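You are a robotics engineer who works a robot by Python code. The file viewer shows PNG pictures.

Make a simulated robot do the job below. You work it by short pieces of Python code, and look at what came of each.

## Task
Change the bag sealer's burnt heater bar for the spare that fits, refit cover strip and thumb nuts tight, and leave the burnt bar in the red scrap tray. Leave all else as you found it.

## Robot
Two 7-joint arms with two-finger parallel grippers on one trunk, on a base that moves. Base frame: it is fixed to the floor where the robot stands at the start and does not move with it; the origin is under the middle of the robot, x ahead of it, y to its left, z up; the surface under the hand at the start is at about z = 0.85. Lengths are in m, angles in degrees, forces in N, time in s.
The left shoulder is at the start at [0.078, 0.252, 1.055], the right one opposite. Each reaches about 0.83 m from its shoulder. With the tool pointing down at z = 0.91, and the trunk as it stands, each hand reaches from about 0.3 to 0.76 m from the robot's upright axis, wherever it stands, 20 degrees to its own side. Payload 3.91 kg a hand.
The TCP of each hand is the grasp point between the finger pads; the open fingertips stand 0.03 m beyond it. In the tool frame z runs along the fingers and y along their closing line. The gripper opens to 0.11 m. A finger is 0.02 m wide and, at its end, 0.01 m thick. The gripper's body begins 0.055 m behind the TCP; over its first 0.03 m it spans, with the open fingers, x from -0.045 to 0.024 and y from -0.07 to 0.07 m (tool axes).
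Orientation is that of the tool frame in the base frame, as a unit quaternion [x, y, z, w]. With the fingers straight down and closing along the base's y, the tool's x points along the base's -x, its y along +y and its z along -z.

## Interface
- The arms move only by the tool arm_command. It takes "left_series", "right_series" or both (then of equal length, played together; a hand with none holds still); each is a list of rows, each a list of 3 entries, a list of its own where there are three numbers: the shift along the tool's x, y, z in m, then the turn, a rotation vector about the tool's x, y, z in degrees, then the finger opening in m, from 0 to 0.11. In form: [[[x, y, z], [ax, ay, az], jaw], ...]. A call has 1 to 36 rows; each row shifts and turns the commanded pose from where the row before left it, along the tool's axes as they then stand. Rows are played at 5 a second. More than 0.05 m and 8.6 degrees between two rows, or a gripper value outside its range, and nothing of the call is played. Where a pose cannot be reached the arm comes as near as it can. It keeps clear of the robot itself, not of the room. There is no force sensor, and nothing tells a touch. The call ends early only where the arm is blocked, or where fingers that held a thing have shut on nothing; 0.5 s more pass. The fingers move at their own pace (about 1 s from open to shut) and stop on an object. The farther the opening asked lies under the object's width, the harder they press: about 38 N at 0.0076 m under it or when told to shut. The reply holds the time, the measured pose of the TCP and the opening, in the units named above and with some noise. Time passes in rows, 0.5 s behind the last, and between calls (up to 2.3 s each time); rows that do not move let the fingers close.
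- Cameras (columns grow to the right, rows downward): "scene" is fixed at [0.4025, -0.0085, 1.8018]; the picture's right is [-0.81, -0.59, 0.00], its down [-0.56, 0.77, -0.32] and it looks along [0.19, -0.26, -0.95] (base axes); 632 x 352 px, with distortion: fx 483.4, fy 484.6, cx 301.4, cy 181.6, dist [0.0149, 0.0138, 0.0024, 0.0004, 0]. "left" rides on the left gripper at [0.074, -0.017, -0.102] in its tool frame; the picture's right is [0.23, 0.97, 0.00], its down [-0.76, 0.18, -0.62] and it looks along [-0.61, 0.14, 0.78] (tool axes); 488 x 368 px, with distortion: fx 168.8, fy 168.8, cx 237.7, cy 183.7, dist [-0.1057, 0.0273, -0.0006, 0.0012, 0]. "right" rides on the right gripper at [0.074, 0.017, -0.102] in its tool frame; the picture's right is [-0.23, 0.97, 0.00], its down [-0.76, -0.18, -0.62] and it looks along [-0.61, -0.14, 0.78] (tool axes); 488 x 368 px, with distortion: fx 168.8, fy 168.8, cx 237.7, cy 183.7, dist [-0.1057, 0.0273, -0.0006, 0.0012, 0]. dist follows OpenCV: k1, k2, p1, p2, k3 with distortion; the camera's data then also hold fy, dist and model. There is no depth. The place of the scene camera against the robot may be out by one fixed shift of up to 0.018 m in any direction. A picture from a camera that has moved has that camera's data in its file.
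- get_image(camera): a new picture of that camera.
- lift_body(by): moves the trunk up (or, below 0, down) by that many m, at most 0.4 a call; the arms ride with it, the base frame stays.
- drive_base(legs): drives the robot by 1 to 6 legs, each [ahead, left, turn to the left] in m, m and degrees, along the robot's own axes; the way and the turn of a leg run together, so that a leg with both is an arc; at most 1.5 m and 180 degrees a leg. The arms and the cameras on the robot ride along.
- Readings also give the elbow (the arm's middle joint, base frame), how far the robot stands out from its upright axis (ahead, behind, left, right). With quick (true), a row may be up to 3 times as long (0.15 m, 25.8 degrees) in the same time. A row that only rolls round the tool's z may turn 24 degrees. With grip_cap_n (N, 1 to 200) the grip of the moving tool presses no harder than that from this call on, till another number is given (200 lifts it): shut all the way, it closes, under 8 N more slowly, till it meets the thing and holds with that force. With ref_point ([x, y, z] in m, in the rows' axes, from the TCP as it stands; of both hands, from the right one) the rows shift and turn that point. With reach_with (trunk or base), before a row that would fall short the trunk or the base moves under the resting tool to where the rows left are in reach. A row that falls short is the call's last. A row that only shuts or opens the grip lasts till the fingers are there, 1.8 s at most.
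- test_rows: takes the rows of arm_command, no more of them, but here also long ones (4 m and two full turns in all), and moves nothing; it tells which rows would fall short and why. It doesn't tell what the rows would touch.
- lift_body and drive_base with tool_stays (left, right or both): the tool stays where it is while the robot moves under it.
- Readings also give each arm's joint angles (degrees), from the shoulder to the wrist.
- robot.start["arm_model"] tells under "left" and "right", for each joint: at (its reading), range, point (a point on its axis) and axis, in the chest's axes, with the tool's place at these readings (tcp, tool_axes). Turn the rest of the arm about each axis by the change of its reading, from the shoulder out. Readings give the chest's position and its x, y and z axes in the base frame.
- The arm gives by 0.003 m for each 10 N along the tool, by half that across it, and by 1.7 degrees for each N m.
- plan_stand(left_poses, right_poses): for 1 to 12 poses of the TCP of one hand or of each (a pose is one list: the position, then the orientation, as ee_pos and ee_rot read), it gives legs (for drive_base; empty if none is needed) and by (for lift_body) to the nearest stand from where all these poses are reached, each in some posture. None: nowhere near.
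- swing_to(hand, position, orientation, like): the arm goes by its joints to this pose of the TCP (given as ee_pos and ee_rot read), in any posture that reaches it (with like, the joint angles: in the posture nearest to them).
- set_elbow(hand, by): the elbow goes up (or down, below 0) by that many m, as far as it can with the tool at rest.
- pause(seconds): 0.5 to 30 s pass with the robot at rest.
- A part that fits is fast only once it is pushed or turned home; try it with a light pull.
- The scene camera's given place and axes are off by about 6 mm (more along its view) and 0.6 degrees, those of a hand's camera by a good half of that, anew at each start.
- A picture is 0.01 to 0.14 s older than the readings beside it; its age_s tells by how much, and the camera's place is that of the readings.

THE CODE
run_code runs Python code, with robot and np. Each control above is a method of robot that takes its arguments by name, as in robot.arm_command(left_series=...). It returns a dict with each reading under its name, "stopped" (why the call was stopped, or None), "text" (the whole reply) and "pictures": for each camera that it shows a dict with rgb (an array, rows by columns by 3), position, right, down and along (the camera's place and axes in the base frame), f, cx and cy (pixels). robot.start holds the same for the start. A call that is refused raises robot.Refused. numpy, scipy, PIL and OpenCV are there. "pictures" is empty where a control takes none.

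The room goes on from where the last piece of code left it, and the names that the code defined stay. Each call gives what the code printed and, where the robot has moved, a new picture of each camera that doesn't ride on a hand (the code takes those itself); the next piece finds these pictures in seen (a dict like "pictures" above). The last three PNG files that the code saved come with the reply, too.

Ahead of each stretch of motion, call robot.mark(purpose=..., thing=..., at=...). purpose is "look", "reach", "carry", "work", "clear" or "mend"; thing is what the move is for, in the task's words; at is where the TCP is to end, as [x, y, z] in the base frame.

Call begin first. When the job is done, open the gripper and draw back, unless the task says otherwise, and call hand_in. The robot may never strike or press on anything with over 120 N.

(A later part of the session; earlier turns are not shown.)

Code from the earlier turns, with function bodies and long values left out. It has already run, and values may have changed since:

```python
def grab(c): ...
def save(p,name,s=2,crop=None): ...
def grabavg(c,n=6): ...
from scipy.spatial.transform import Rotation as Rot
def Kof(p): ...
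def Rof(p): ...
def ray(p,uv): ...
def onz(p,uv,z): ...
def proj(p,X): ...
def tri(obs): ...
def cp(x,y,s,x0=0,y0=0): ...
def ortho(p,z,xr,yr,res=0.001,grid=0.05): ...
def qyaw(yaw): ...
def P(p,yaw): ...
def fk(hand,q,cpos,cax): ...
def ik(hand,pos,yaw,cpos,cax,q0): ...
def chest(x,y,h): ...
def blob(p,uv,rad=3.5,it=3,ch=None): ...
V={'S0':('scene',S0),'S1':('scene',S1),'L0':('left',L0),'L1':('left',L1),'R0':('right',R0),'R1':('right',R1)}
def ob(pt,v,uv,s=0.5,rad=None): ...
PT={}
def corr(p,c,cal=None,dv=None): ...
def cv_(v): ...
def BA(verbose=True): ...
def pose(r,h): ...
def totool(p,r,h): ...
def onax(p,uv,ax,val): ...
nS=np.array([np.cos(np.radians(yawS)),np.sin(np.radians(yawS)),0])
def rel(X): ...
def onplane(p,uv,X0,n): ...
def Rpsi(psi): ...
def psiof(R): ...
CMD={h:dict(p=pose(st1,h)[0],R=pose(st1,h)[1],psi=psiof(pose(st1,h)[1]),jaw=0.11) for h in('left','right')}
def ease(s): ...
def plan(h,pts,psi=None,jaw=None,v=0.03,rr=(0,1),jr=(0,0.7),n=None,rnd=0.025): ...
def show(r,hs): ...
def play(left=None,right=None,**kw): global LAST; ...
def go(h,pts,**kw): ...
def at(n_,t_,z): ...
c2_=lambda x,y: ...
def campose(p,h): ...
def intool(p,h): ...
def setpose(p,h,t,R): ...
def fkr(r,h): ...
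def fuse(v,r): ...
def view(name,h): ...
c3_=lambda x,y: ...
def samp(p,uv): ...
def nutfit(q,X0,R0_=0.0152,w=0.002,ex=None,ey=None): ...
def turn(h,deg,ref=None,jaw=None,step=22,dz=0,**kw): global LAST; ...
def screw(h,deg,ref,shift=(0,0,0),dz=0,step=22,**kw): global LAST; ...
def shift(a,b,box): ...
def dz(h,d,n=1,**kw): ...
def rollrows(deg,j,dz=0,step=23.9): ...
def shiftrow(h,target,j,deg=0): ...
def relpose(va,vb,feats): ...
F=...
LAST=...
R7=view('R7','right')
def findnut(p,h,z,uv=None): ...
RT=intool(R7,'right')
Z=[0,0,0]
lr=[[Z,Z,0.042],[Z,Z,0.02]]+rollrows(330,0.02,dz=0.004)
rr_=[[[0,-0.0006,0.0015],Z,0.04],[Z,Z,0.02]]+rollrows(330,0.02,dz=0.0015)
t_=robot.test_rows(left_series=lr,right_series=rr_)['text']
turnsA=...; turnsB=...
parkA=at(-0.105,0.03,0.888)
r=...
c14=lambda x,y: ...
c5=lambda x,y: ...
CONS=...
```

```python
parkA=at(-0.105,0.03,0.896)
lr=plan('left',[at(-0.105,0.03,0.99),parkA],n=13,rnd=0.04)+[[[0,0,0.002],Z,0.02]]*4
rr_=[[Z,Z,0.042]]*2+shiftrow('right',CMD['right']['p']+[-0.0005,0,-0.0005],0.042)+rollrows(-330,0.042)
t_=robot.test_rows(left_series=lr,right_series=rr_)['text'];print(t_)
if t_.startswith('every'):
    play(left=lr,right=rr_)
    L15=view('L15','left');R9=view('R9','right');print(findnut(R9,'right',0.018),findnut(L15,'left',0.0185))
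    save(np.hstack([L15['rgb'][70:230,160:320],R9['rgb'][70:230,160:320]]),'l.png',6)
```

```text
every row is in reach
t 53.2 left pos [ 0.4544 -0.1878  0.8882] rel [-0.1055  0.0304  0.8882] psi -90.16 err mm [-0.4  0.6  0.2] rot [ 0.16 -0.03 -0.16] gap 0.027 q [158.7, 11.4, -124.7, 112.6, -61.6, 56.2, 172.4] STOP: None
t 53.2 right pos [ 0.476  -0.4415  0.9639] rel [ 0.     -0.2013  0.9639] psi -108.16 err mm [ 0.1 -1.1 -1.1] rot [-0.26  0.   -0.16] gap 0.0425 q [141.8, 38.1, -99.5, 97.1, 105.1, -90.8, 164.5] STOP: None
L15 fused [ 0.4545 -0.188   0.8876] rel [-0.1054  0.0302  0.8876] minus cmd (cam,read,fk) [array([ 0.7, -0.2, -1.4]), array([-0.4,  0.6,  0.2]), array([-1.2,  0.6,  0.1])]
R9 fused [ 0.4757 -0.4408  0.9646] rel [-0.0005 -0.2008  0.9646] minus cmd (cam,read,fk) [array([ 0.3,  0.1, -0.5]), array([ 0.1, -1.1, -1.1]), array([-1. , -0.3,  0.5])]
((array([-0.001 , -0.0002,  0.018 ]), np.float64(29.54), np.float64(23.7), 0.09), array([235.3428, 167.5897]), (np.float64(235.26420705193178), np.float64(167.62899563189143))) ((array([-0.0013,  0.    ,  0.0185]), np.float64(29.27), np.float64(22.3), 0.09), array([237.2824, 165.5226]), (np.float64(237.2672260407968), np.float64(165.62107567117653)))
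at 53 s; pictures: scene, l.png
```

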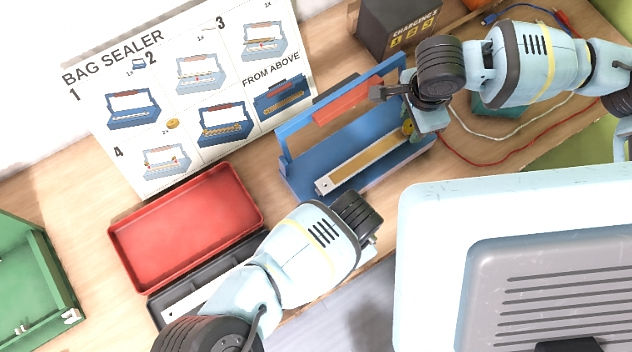

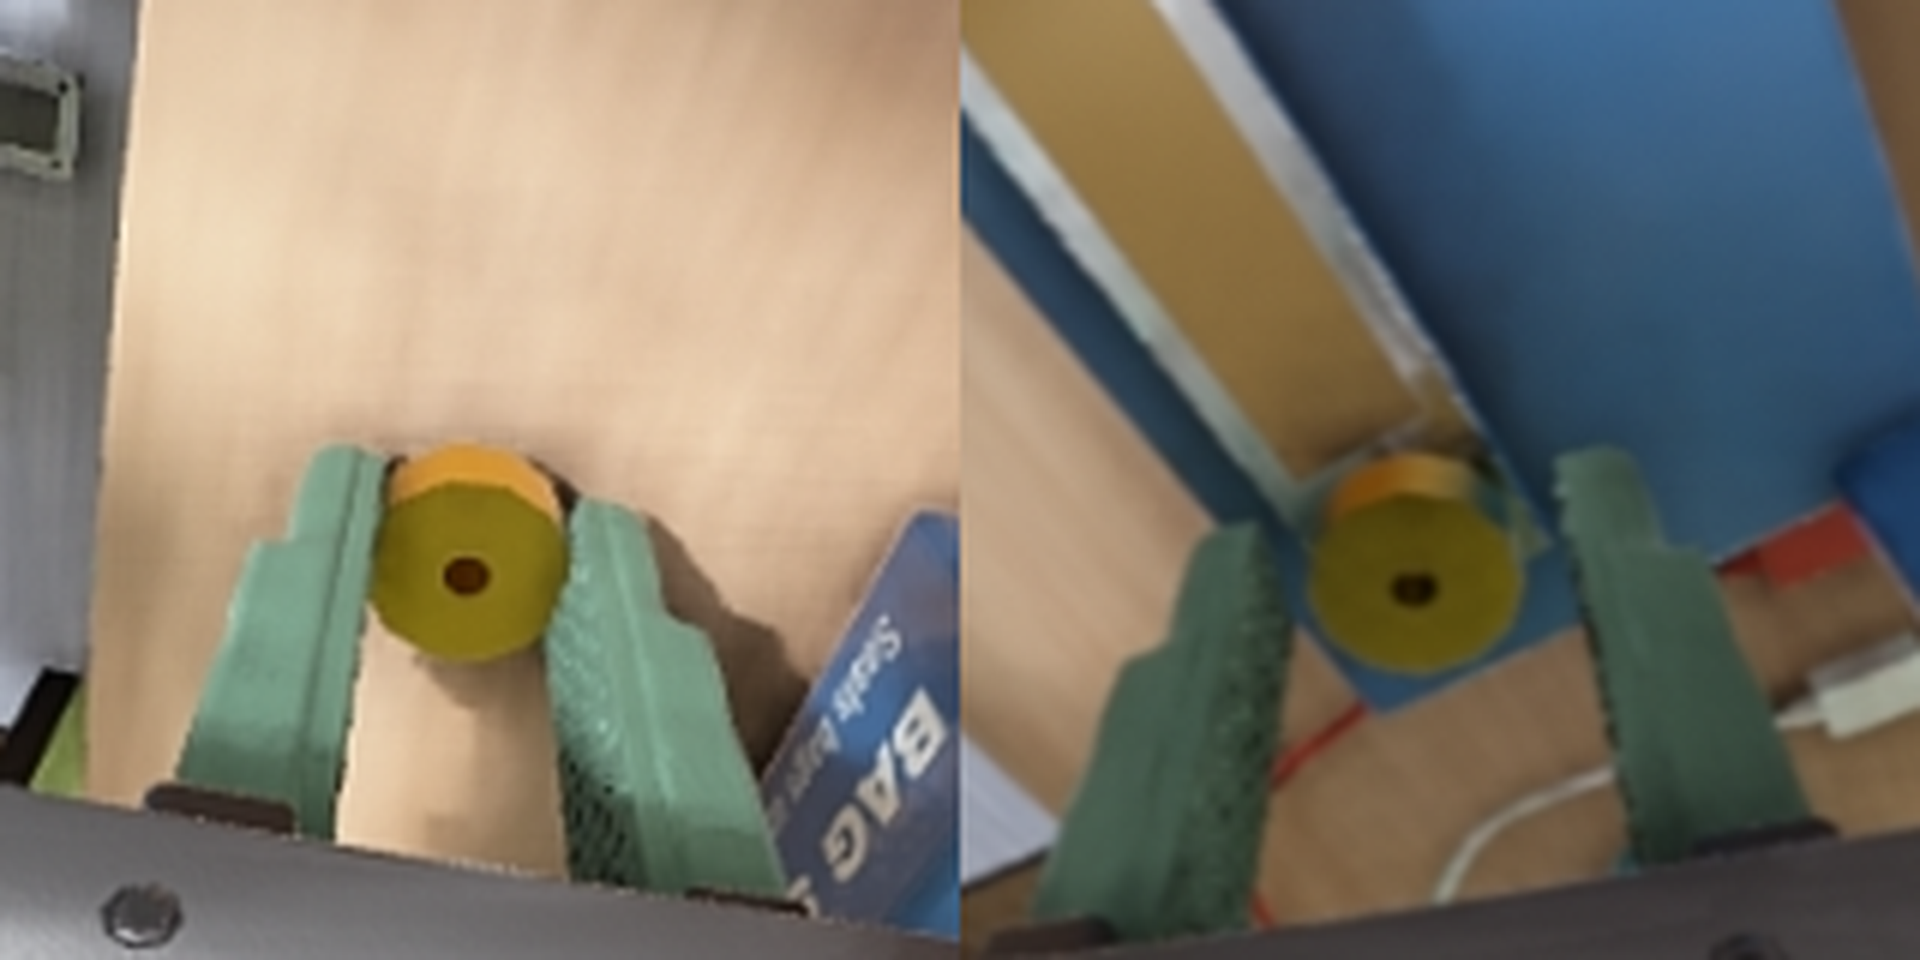

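```python
L15=view('L15','left');dz('left',-0.0025,1);L16=view('L16','left')
print(shift(L15,L16,(290,170,320,215)),shift(L15,L16,(225,152,252,175)))
q=cv_('L15');X=onplane(q,(305,192),at(-0.039,0,0.9),nS);print(X,proj(q,X+[0,0,.0025])-proj(q,X))
print([onplane(q,cp(*u,6,160,70),at(-0.0395,0,0.9),nS) for u in[(905,520),(765,765)]])
save(L16['rgb'][::-1,::-1],'l.png',3.5)
```

```text
L15 fused [ 0.4545 -0.188   0.8876] rel [-0.1054  0.0302  0.8876] minus cmd (cam,read,fk) [array([ 0.7, -0.2, -1.4]), array([-0.4,  0.6,  0.2]), array([-1.2,  0.6,  0.1])]
t 53.9 left pos [ 0.4544 -0.1892  0.8849] rel [-0.1051  0.0291  0.8849] psi -90.16 err mm [-0.4 -0.8 -0.6] rot [ 0.19  0.13 -0.16] gap 0.027 q [158.6, 11.2, -124.8, 112.6, -61.7, 56.0, 172.6] STOP: None
L16 fused [ 0.4544 -0.1892  0.8861] rel [-0.1051  0.0291  0.8861] minus cmd (cam,read,fk) [array([ 1. , -1.6,  1.3]), array([-0.4, -0.8, -0.6]), array([-1.7,  0. ,  1.1])]
(array([1.19, 0.84]), 0.99) (array([-0.02,  0.01]), 0.995)
[ 0.5134 -0.2204  0.8756] [[0.8267 1.8018]]
[array([ 0.5218, -0.1954,  0.8546]), array([ 0.5036, -0.2465,  0.8532])]
at 54 s; pictures: scene, l.png
```

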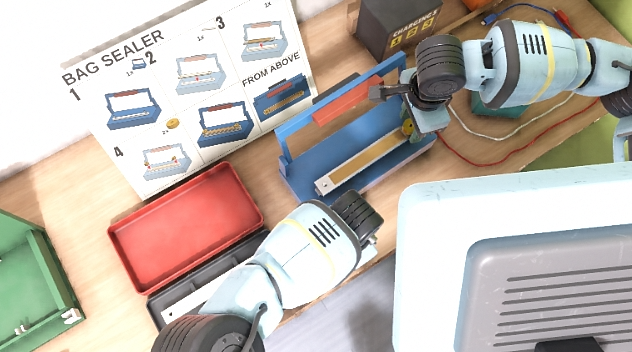

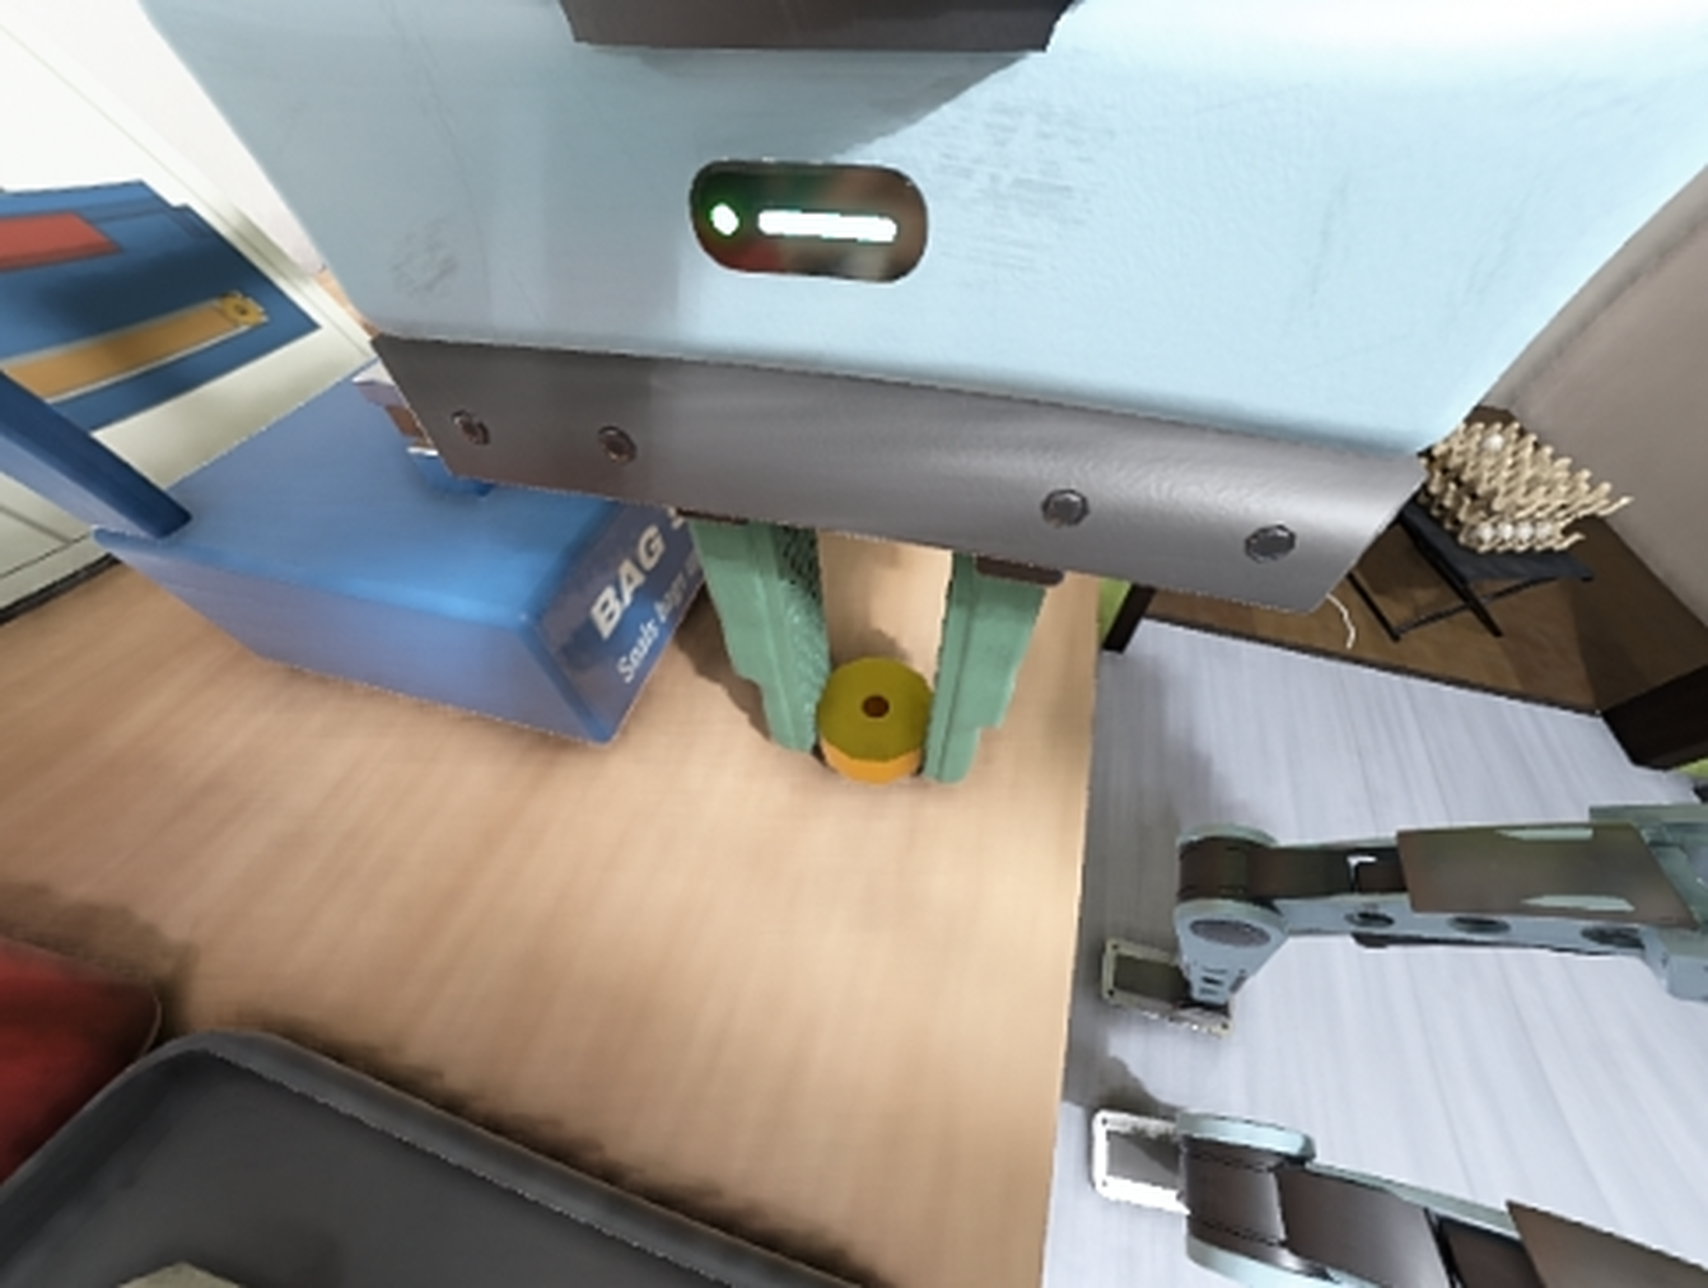

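```python
PARK_A=dict(CMD['left'])
wL=at(-0.09,0.085,0.985)
robot.mark(purpose='clear',thing='left thumb nut',at=wL.tolist())
play(left=[[Z,Z,0.046]]);L17=view('L17','left')
play(left=plan('left',[CMD['left']['p']+[0,0,0.04],wL],v=0.04))
L18=view('L18','left');print(findnut(L17,'left',0.0185))
robot.mark(purpose='work',thing='right thumb nut (unscrew)',at=CMD['right']['p'].tolist())
play(right=[[[0,0,-0.0015],Z,0.038],[Z,Z,0.02]]+rollrows(330,0.02,dz=0.0015));turnsB+=330/360
def strokeCCW(h,down,up): return play(**{h:[[[0,0,down],Z,0.02]]*int(down>0)+[[Z,Z,0.042]]+rollrows(-330,0.042)+[[Z,Z,0.02]]+rollrows(330,0.02,dz=up)})
for k in range(2):
    if LAST['stopped']: break
    strokeCCW('right',0,0.001);turnsB+=330/360
    print(findnut(grabavg('right',3),'right',0.018))
R10=view('R10','right');save(L18,'l.png',3);save(R10,'r.png',7,(160,70,320,230));print(turnsB)
```

```text
t 54.4 left pos [ 0.4545 -0.1892  0.885 ] rel [-0.105   0.0291  0.885 ] psi -90.16 err mm [-0.3 -0.8 -0.5] rot [ 0.19  0.13 -0.16] gap 0.0459 q [158.6, 11.2, -124.8, 112.6, -61.7, 56.0, 172.6] STOP: None
L17 fused [ 0.4545 -0.1891  0.8862] rel [-0.105   0.0292  0.8862] minus cmd (cam,read,fk) [array([ 1.1, -1.6,  1.4]), array([-0.3, -0.8, -0.5]), array([-1.7,  0.1,  1.1])]
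t 56.0 left pos [ 0.4868 -0.1421  0.9858] rel [-0.0904  0.0843  0.9858] psi -90.16 err mm [-0.6 -0.5  0.8] rot [ 0.09  0.07 -0.16] gap 0.0459 q [161.3, 26.3, -113.4, 111.9, -58.8, 75.0, 165.3] STOP: None
L18 fused [ 0.4866 -0.1425  0.9851] rel [-0.0904  0.0839  0.9851] minus cmd (cam,read,fk) [array([ 0.3, -2.2, -1. ]), array([-0.6, -0.5,  0.8]), array([-2. , -0.1,  0.7])]
((array([-0.0001,  0.0001,  0.0185]), np.float64(29.15), np.float64(22.1), 0.05), array([237.6144, 164.3504]), (np.float64(237.48959120881622), np.float64(164.2581236105996)))
t 59.8 right pos [ 0.4757 -0.4404  0.9658] rel [-0.0006 -0.2004  0.9658] psi -137.88 err mm [-0.2  0.  -2.2] rot [0.05 0.36 0.12] gap 0.0283 q [128.6, 38.1, -81.4, 97.0, 96.5, -101.8, -163.6] STOP: None
t 67.3 right pos [ 0.475  -0.4389  0.9685] rel [-0.0018 -0.1992  0.9685] psi -138.00 err mm [-0.9  1.5 -0.5] rot [0.22 0.04 0.  ] gap 0.0288 q [129.2, 38.1, -80.7, 96.8, 96.9, -102.4, -163.6] STOP: None
((array([0.0004, 0.0006, 0.018 ]), np.float64(29.09), np.float64(26.1), 0.15), array([235.8781, 166.0479]), (np.float64(235.9246181840935), np.float64(166.0945532024822)))
t 74.7 right pos [ 0.4755 -0.4386  0.9687] rel [-0.0014 -0.1987  0.9687] psi -138.00 err mm [-0.4  1.8 -1.3] rot [-0.13  0.09  0.  ] gap 0.027 q [129.7, 38.0, -82.0, 96.8, 97.1, -101.7, -163.7] STOP: None
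((array([-0.0007,  0.0004,  0.018 ]), np.float64(29.13), np.float64(22.0), 0.13), array([235.9608, 167.1301]), (np.float64(236.1218094223438), np.float64(167.05049471901114)))
R10 fused [ 0.4763 -0.4394  0.9691] rel [-0.0004 -0.1993  0.9691] minus cmd (cam,read,fk) [array([-0. ,  0.2, -1.3]), array([-0.4,  1.8, -1.3]), array([ 1.6,  0.9, -0.1])]
3.6666666666666665
at 75 s; pictures: scene, l.png, r.png
```

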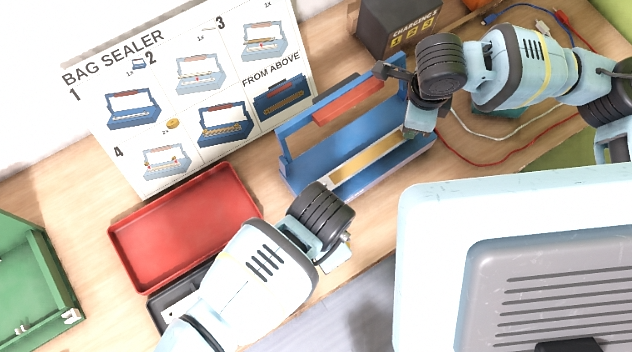

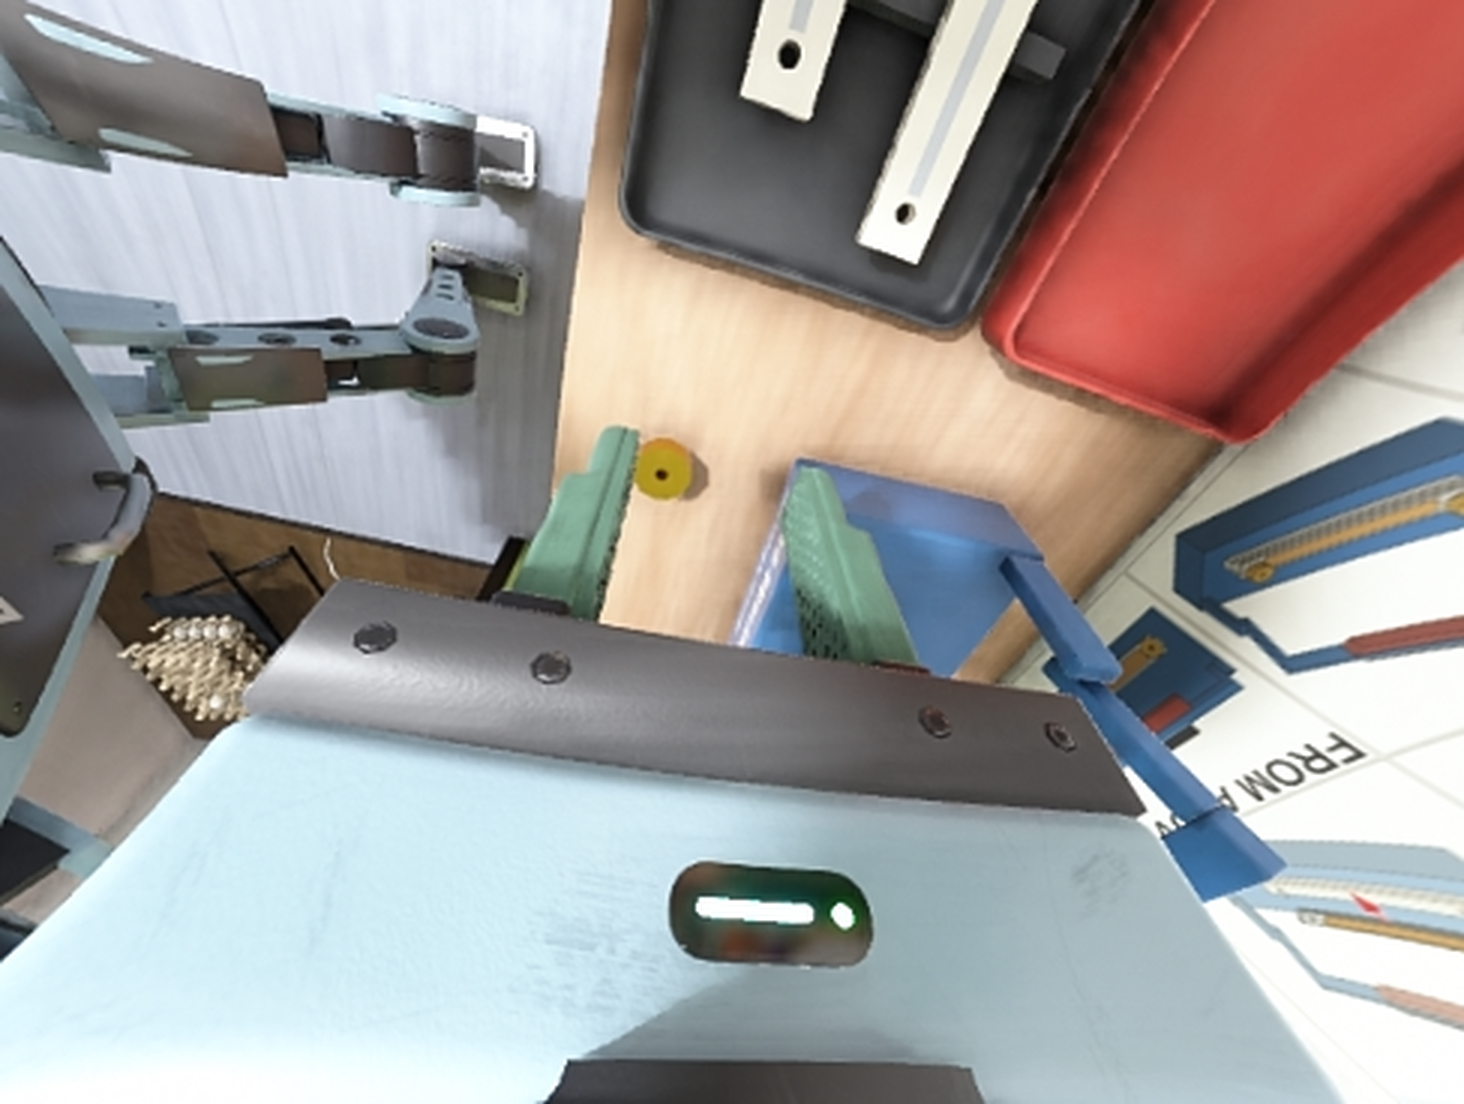

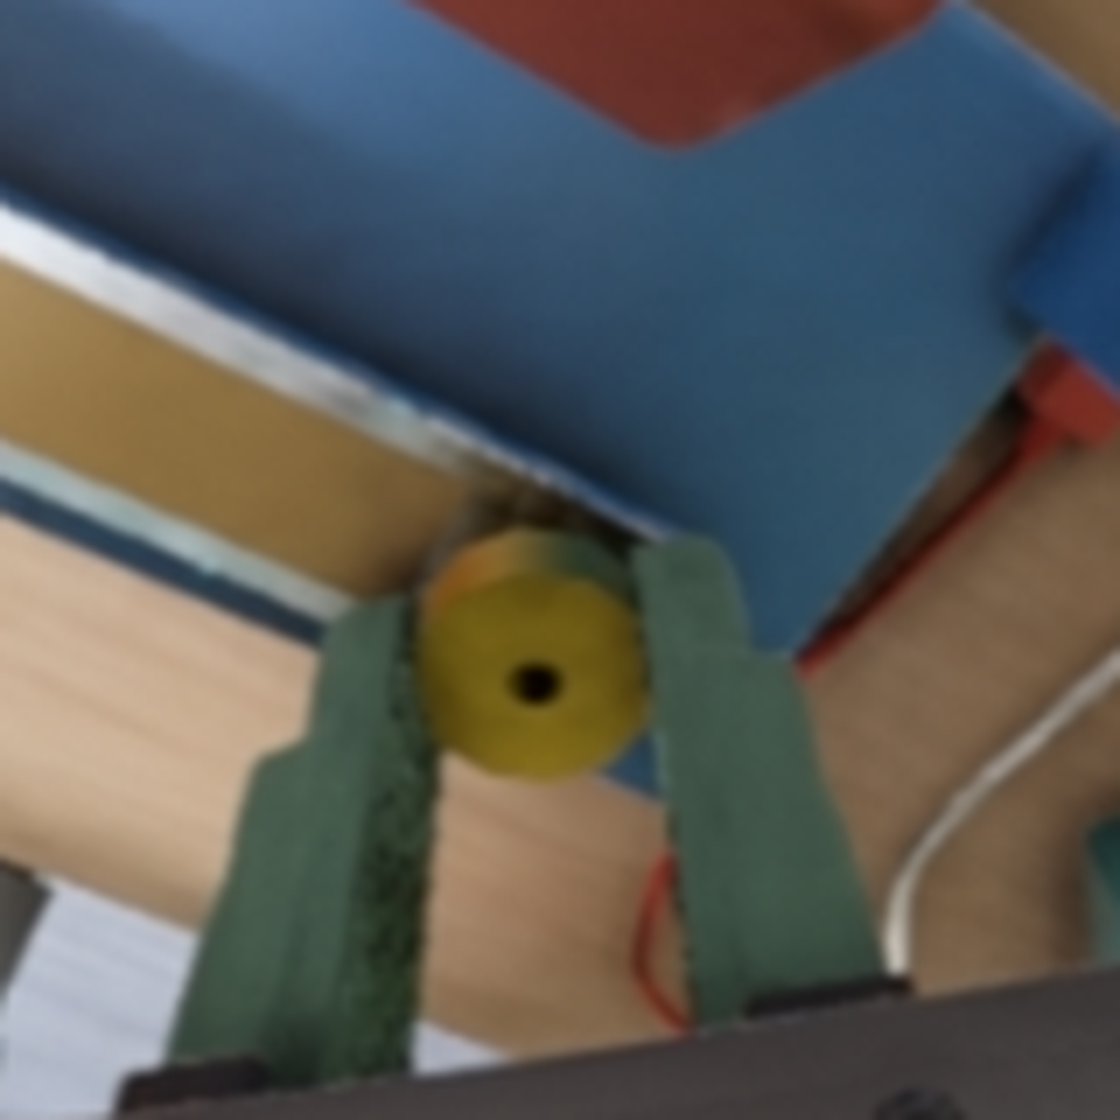

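```python
strokeCCW('right',0,0.005);turnsB+=330/360
R11=view('R11','right');print(findnut(R11,'right',0.018));save(R11,'r.png',7,(160,70,320,230))
```

```text
t 82.0 right pos [ 0.4756 -0.4405  0.9766] rel [-0.0007 -0.2005  0.9766] psi -137.88 err mm [-0.3 -0.1  1.6] rot [-0.02  0.11  0.12] gap 0.0288 q [130.1, 37.8, -81.0, 96.5, 97.4, -102.8, -163.7] STOP: None
R11 fused [ 0.4758 -0.4405  0.9754] rel [-0.0005 -0.2004  0.9754] minus cmd (cam,read,fk) [array([-0.7,  0.9, -0.8]), array([-0.3, -0.1,  1.6]), array([ 0.8, -1. ,  0.3])]
((array([0.0002, 0.0007, 0.018 ]), np.float64(29.01), np.float64(22.7), 0.17), array([236.0315, 166.2537]), (np.float64(236.02219789444104), np.float64(166.27551759647358)))
at 82 s; pictures: scene, r.png
```

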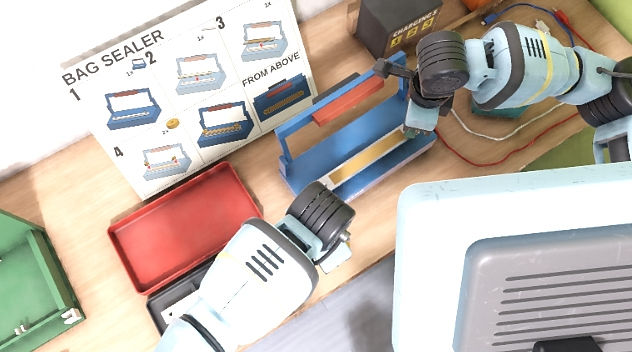

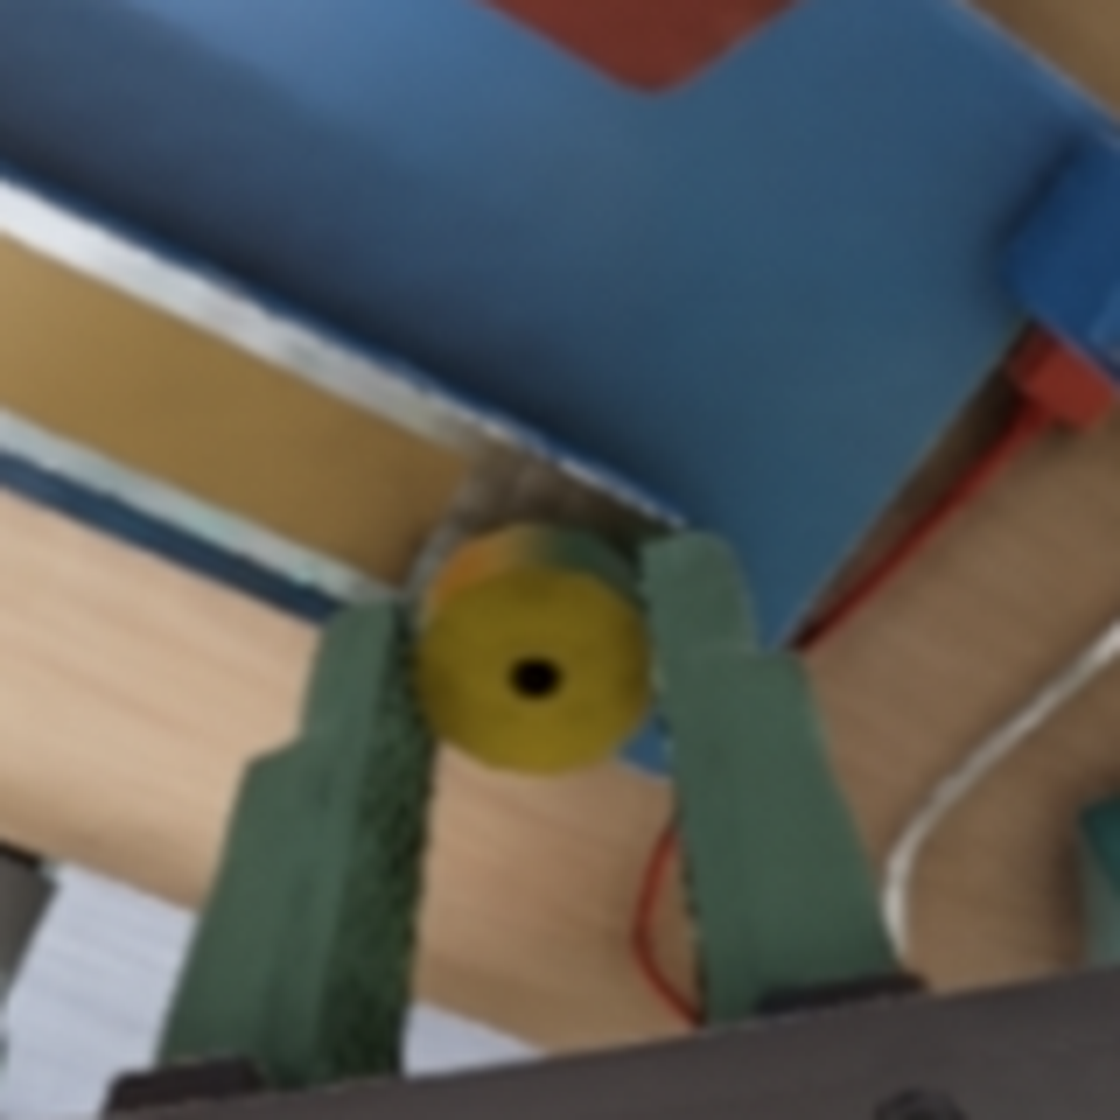

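```python
FREE_B=dict(CMD['right'])
parkB=at(-0.105,-0.19,0.8845)
robot.mark(purpose='carry',thing='right thumb nut',at=parkB.tolist())
dz('right',0.02,2);R12=view('R12','right')
play(right=plan('right',[at(-0.105,-0.19,0.99),parkB+[0,0,0.006]],v=0.035,rnd=0.04)+[[[0,0,0.003],Z,0.02]]*2)
R13=view('R13','right');print(findnut(R13,'right',0.018))
save(np.hstack([R12['rgb'][70:230,160:320],R13['rgb'][70:230,160:320]]),'r.png',6)
```

```text
t 82.8 right pos [ 0.4763 -0.44    0.9959] rel [-0.0002 -0.1998  0.9959] psi -138.00 err mm [0.4 0.4 0.9] rot [-0.02  0.11  0.  ] gap 0.0288 q [131.6, 37.2, -79.8, 94.9, 98.7, -104.9, -163.9] STOP: None
R12 fused [ 0.4766 -0.4414  0.9954] rel [ 0.0006 -0.201   0.9954] minus cmd (cam,read,fk) [array([ 0.6, -1.1,  0.4]), array([0.4, 0.4, 0.9]), array([ 1.2, -2.4, -0.2])]
t 85.1 right pos [ 0.3819 -0.3948  0.8859] rel [-0.1043 -0.1889  0.8859] psi -138.11 err mm [1.  0.8 1.4] rot [-0.02  0.11 -0.11] gap 0.0288 q [120.6, 46.6, -84.2, 123.3, 91.3, -94.4, -146.8] STOP: None
R13 fused [ 0.3815 -0.3959  0.8857] rel [-0.1043 -0.1902  0.8857] minus cmd (cam,read,fk) [array([-0.2, -1.8,  0.1]), array([1. , 0.8, 1.4]), array([ 1. , -0.1,  2.1])]
((array([0.0001, 0.0006, 0.018 ]), np.float64(28.91), np.float64(21.7), 0.13), array([235.9991, 166.3568]), (np.float64(236.0030871176641), np.float64(166.21212058433517)))
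at 85 s; pictures: scene, r.png
```

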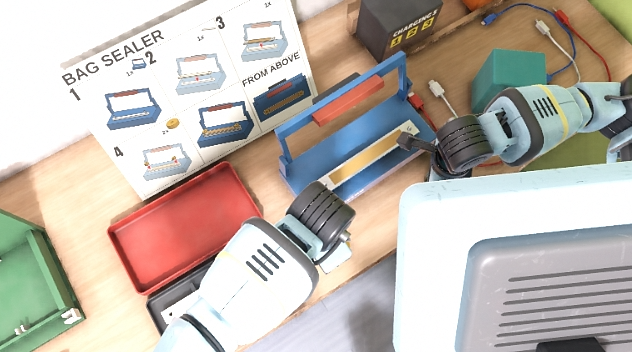

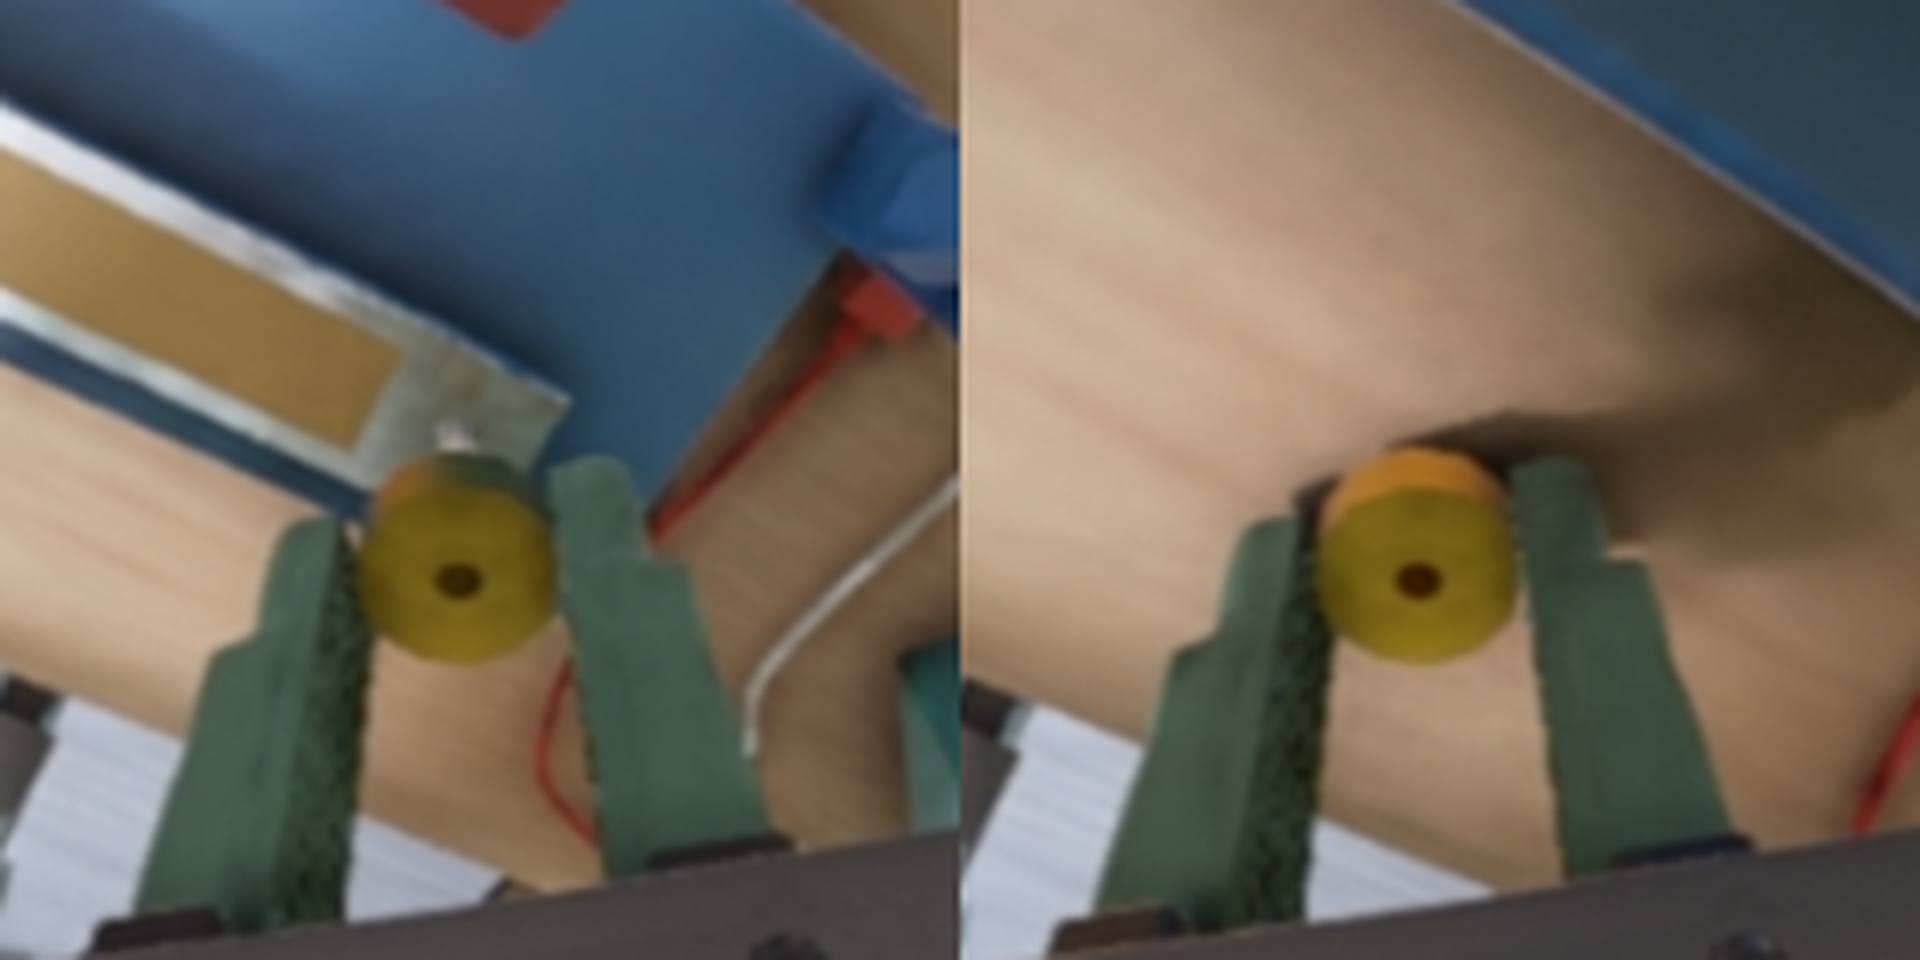

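```python
def plan(h,pts,psi=None,jaw=None,v=0.03,rr=(0,1),jr=(0,0.7),n=None,rnd=0.025,amax=20):
    c=CMD[h];W=[c['p']]+[np.array(p,float) for p in pts]
    psi=c['psi'] if psi is None else psi;jaw=c['jaw'] if jaw is None else jaw
    D=[W[0]]
    for i in range(1,len(W)-1):
        a,b=W[i-1]-W[i],W[i+1]-W[i];ra=min(rnd,np.linalg.norm(a)*.45);rb=min(rnd,np.linalg.norm(b)*.45)
        p0=W[i]+a/np.linalg.norm(a)*ra;p2=W[i]+b/np.linalg.norm(b)*rb
        D+=[(1-u)**2*p0+2*u*(1-u)*W[i]+u*u*p2 for u in np.linspace(0,1,9)]
    D=np.array(D+[W[-1]]);s=np.r_[0,np.cumsum(np.linalg.norm(np.diff(D,axis=0),axis=1))];Ltot=s[-1]
    n=n or max(2,int(np.ceil(Ltot*1.37/v)))
    while True:
        rows=[];p,R=c['p'],c['R'];ok=True;w0=0
        for k in range(1,n+1):
            u=ease(k/n);pk=np.array([np.interp(u*Ltot,s,D[:,j]) for j in range(3)])
            w=np.clip((k/n-rr[0])/(rr[1]-rr[0]),0,1);w=0.6*w+0.4*ease(w)
            a=[0,0,float(-(psi-c['psi'])*(w-w0))];w0=w;Rk=R@Rot.from_rotvec(a,degrees=True).as_matrix();d=R.T@(pk-p)
            if np.linalg.norm(d)>0.049 or abs(a[2])>amax: ok=False;break
            j=c['jaw']+(jaw-c['jaw'])*np.clip((k/n-jr[0])/(jr[1]-jr[0]),0,1)
            rows.append([d.tolist(),a,float(j)]);p,R=pk,Rk
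        if ok: return rows
        n+=1
PARK_B=dict(CMD['right'])
robot.mark(purpose='clear',thing='right thumb nut',at=CMD['right']['p'].tolist())
play(right=[[Z,Z,0.046]]);R14=view('R14','right');print(findnut(R14,'right',0.018))
robot.mark(purpose='reach',thing='cover strip',at=at(0,-0.1,0.953).tolist())
kw=dict(psi=90,jaw=0.052,rr=(0.15,0.85),v=0.035,rnd=0.035);pts=[at(-0.105,-0.19,0.995),at(0,-0.1,0.995),at(0,-0.1,0.972)]
try: play(right=plan('right',pts,**kw))
except robot.Refused as e:
    print(e);play(right=plan('right',pts,amax=8.5,**kw))
R15=view('R15','right');save(R15,'r.png',6,(100,0,380,230))
save(L16,'l.png',16,(330,210,410,280))
```

```text
t 85.7 right pos [ 0.3819 -0.3955  0.8859] rel [-0.104  -0.1896  0.8859] psi -138.11 err mm [1.  0.1 1.4] rot [-0.02  0.11 -0.11] gap 0.0454 q [120.5, 46.6, -84.3, 123.4, 91.2, -94.3, -146.7] STOP: None
R14 fused [ 0.3816 -0.3958  0.8848] rel [-0.1042 -0.19    0.8848] minus cmd (cam,read,fk) [array([ 0.6, -1.1, -1.5]), array([1. , 0.1, 1.4]), array([0.7, 0.4, 0.9])]
((array([-0.0007,  0.0005,  0.018 ]), np.float64(29.04), np.float64(22.3), 0.11), array([236.0523, 167.1743]), (np.float64(236.16557365767235), np.float64(167.04365511114787)))
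row 3 steps farther than a row can; nothing moved
t 91.2 right pos [ 0.5113 -0.3462  0.9737] rel [ 0.0013 -0.0997  0.9737] psi 89.84 err mm [ 1.3 -0.1  1.7] rot [ 0.    0.   -0.16] gap 0.0518 q [136.0, 24.0, -90.0, 90.7, 102.4, -95.3, -24.1] STOP: None
R15 fused [ 0.5107 -0.3469  0.9727] rel [ 0.001  -0.1005  0.9727] minus cmd (cam,read,fk) [array([ 0.1, -0.5,  0.1]), array([ 1.3, -0.1,  1.7]), array([ 0.8, -1.8,  0.3])]
at 91 s; pictures: scene, r.png, l.png
```

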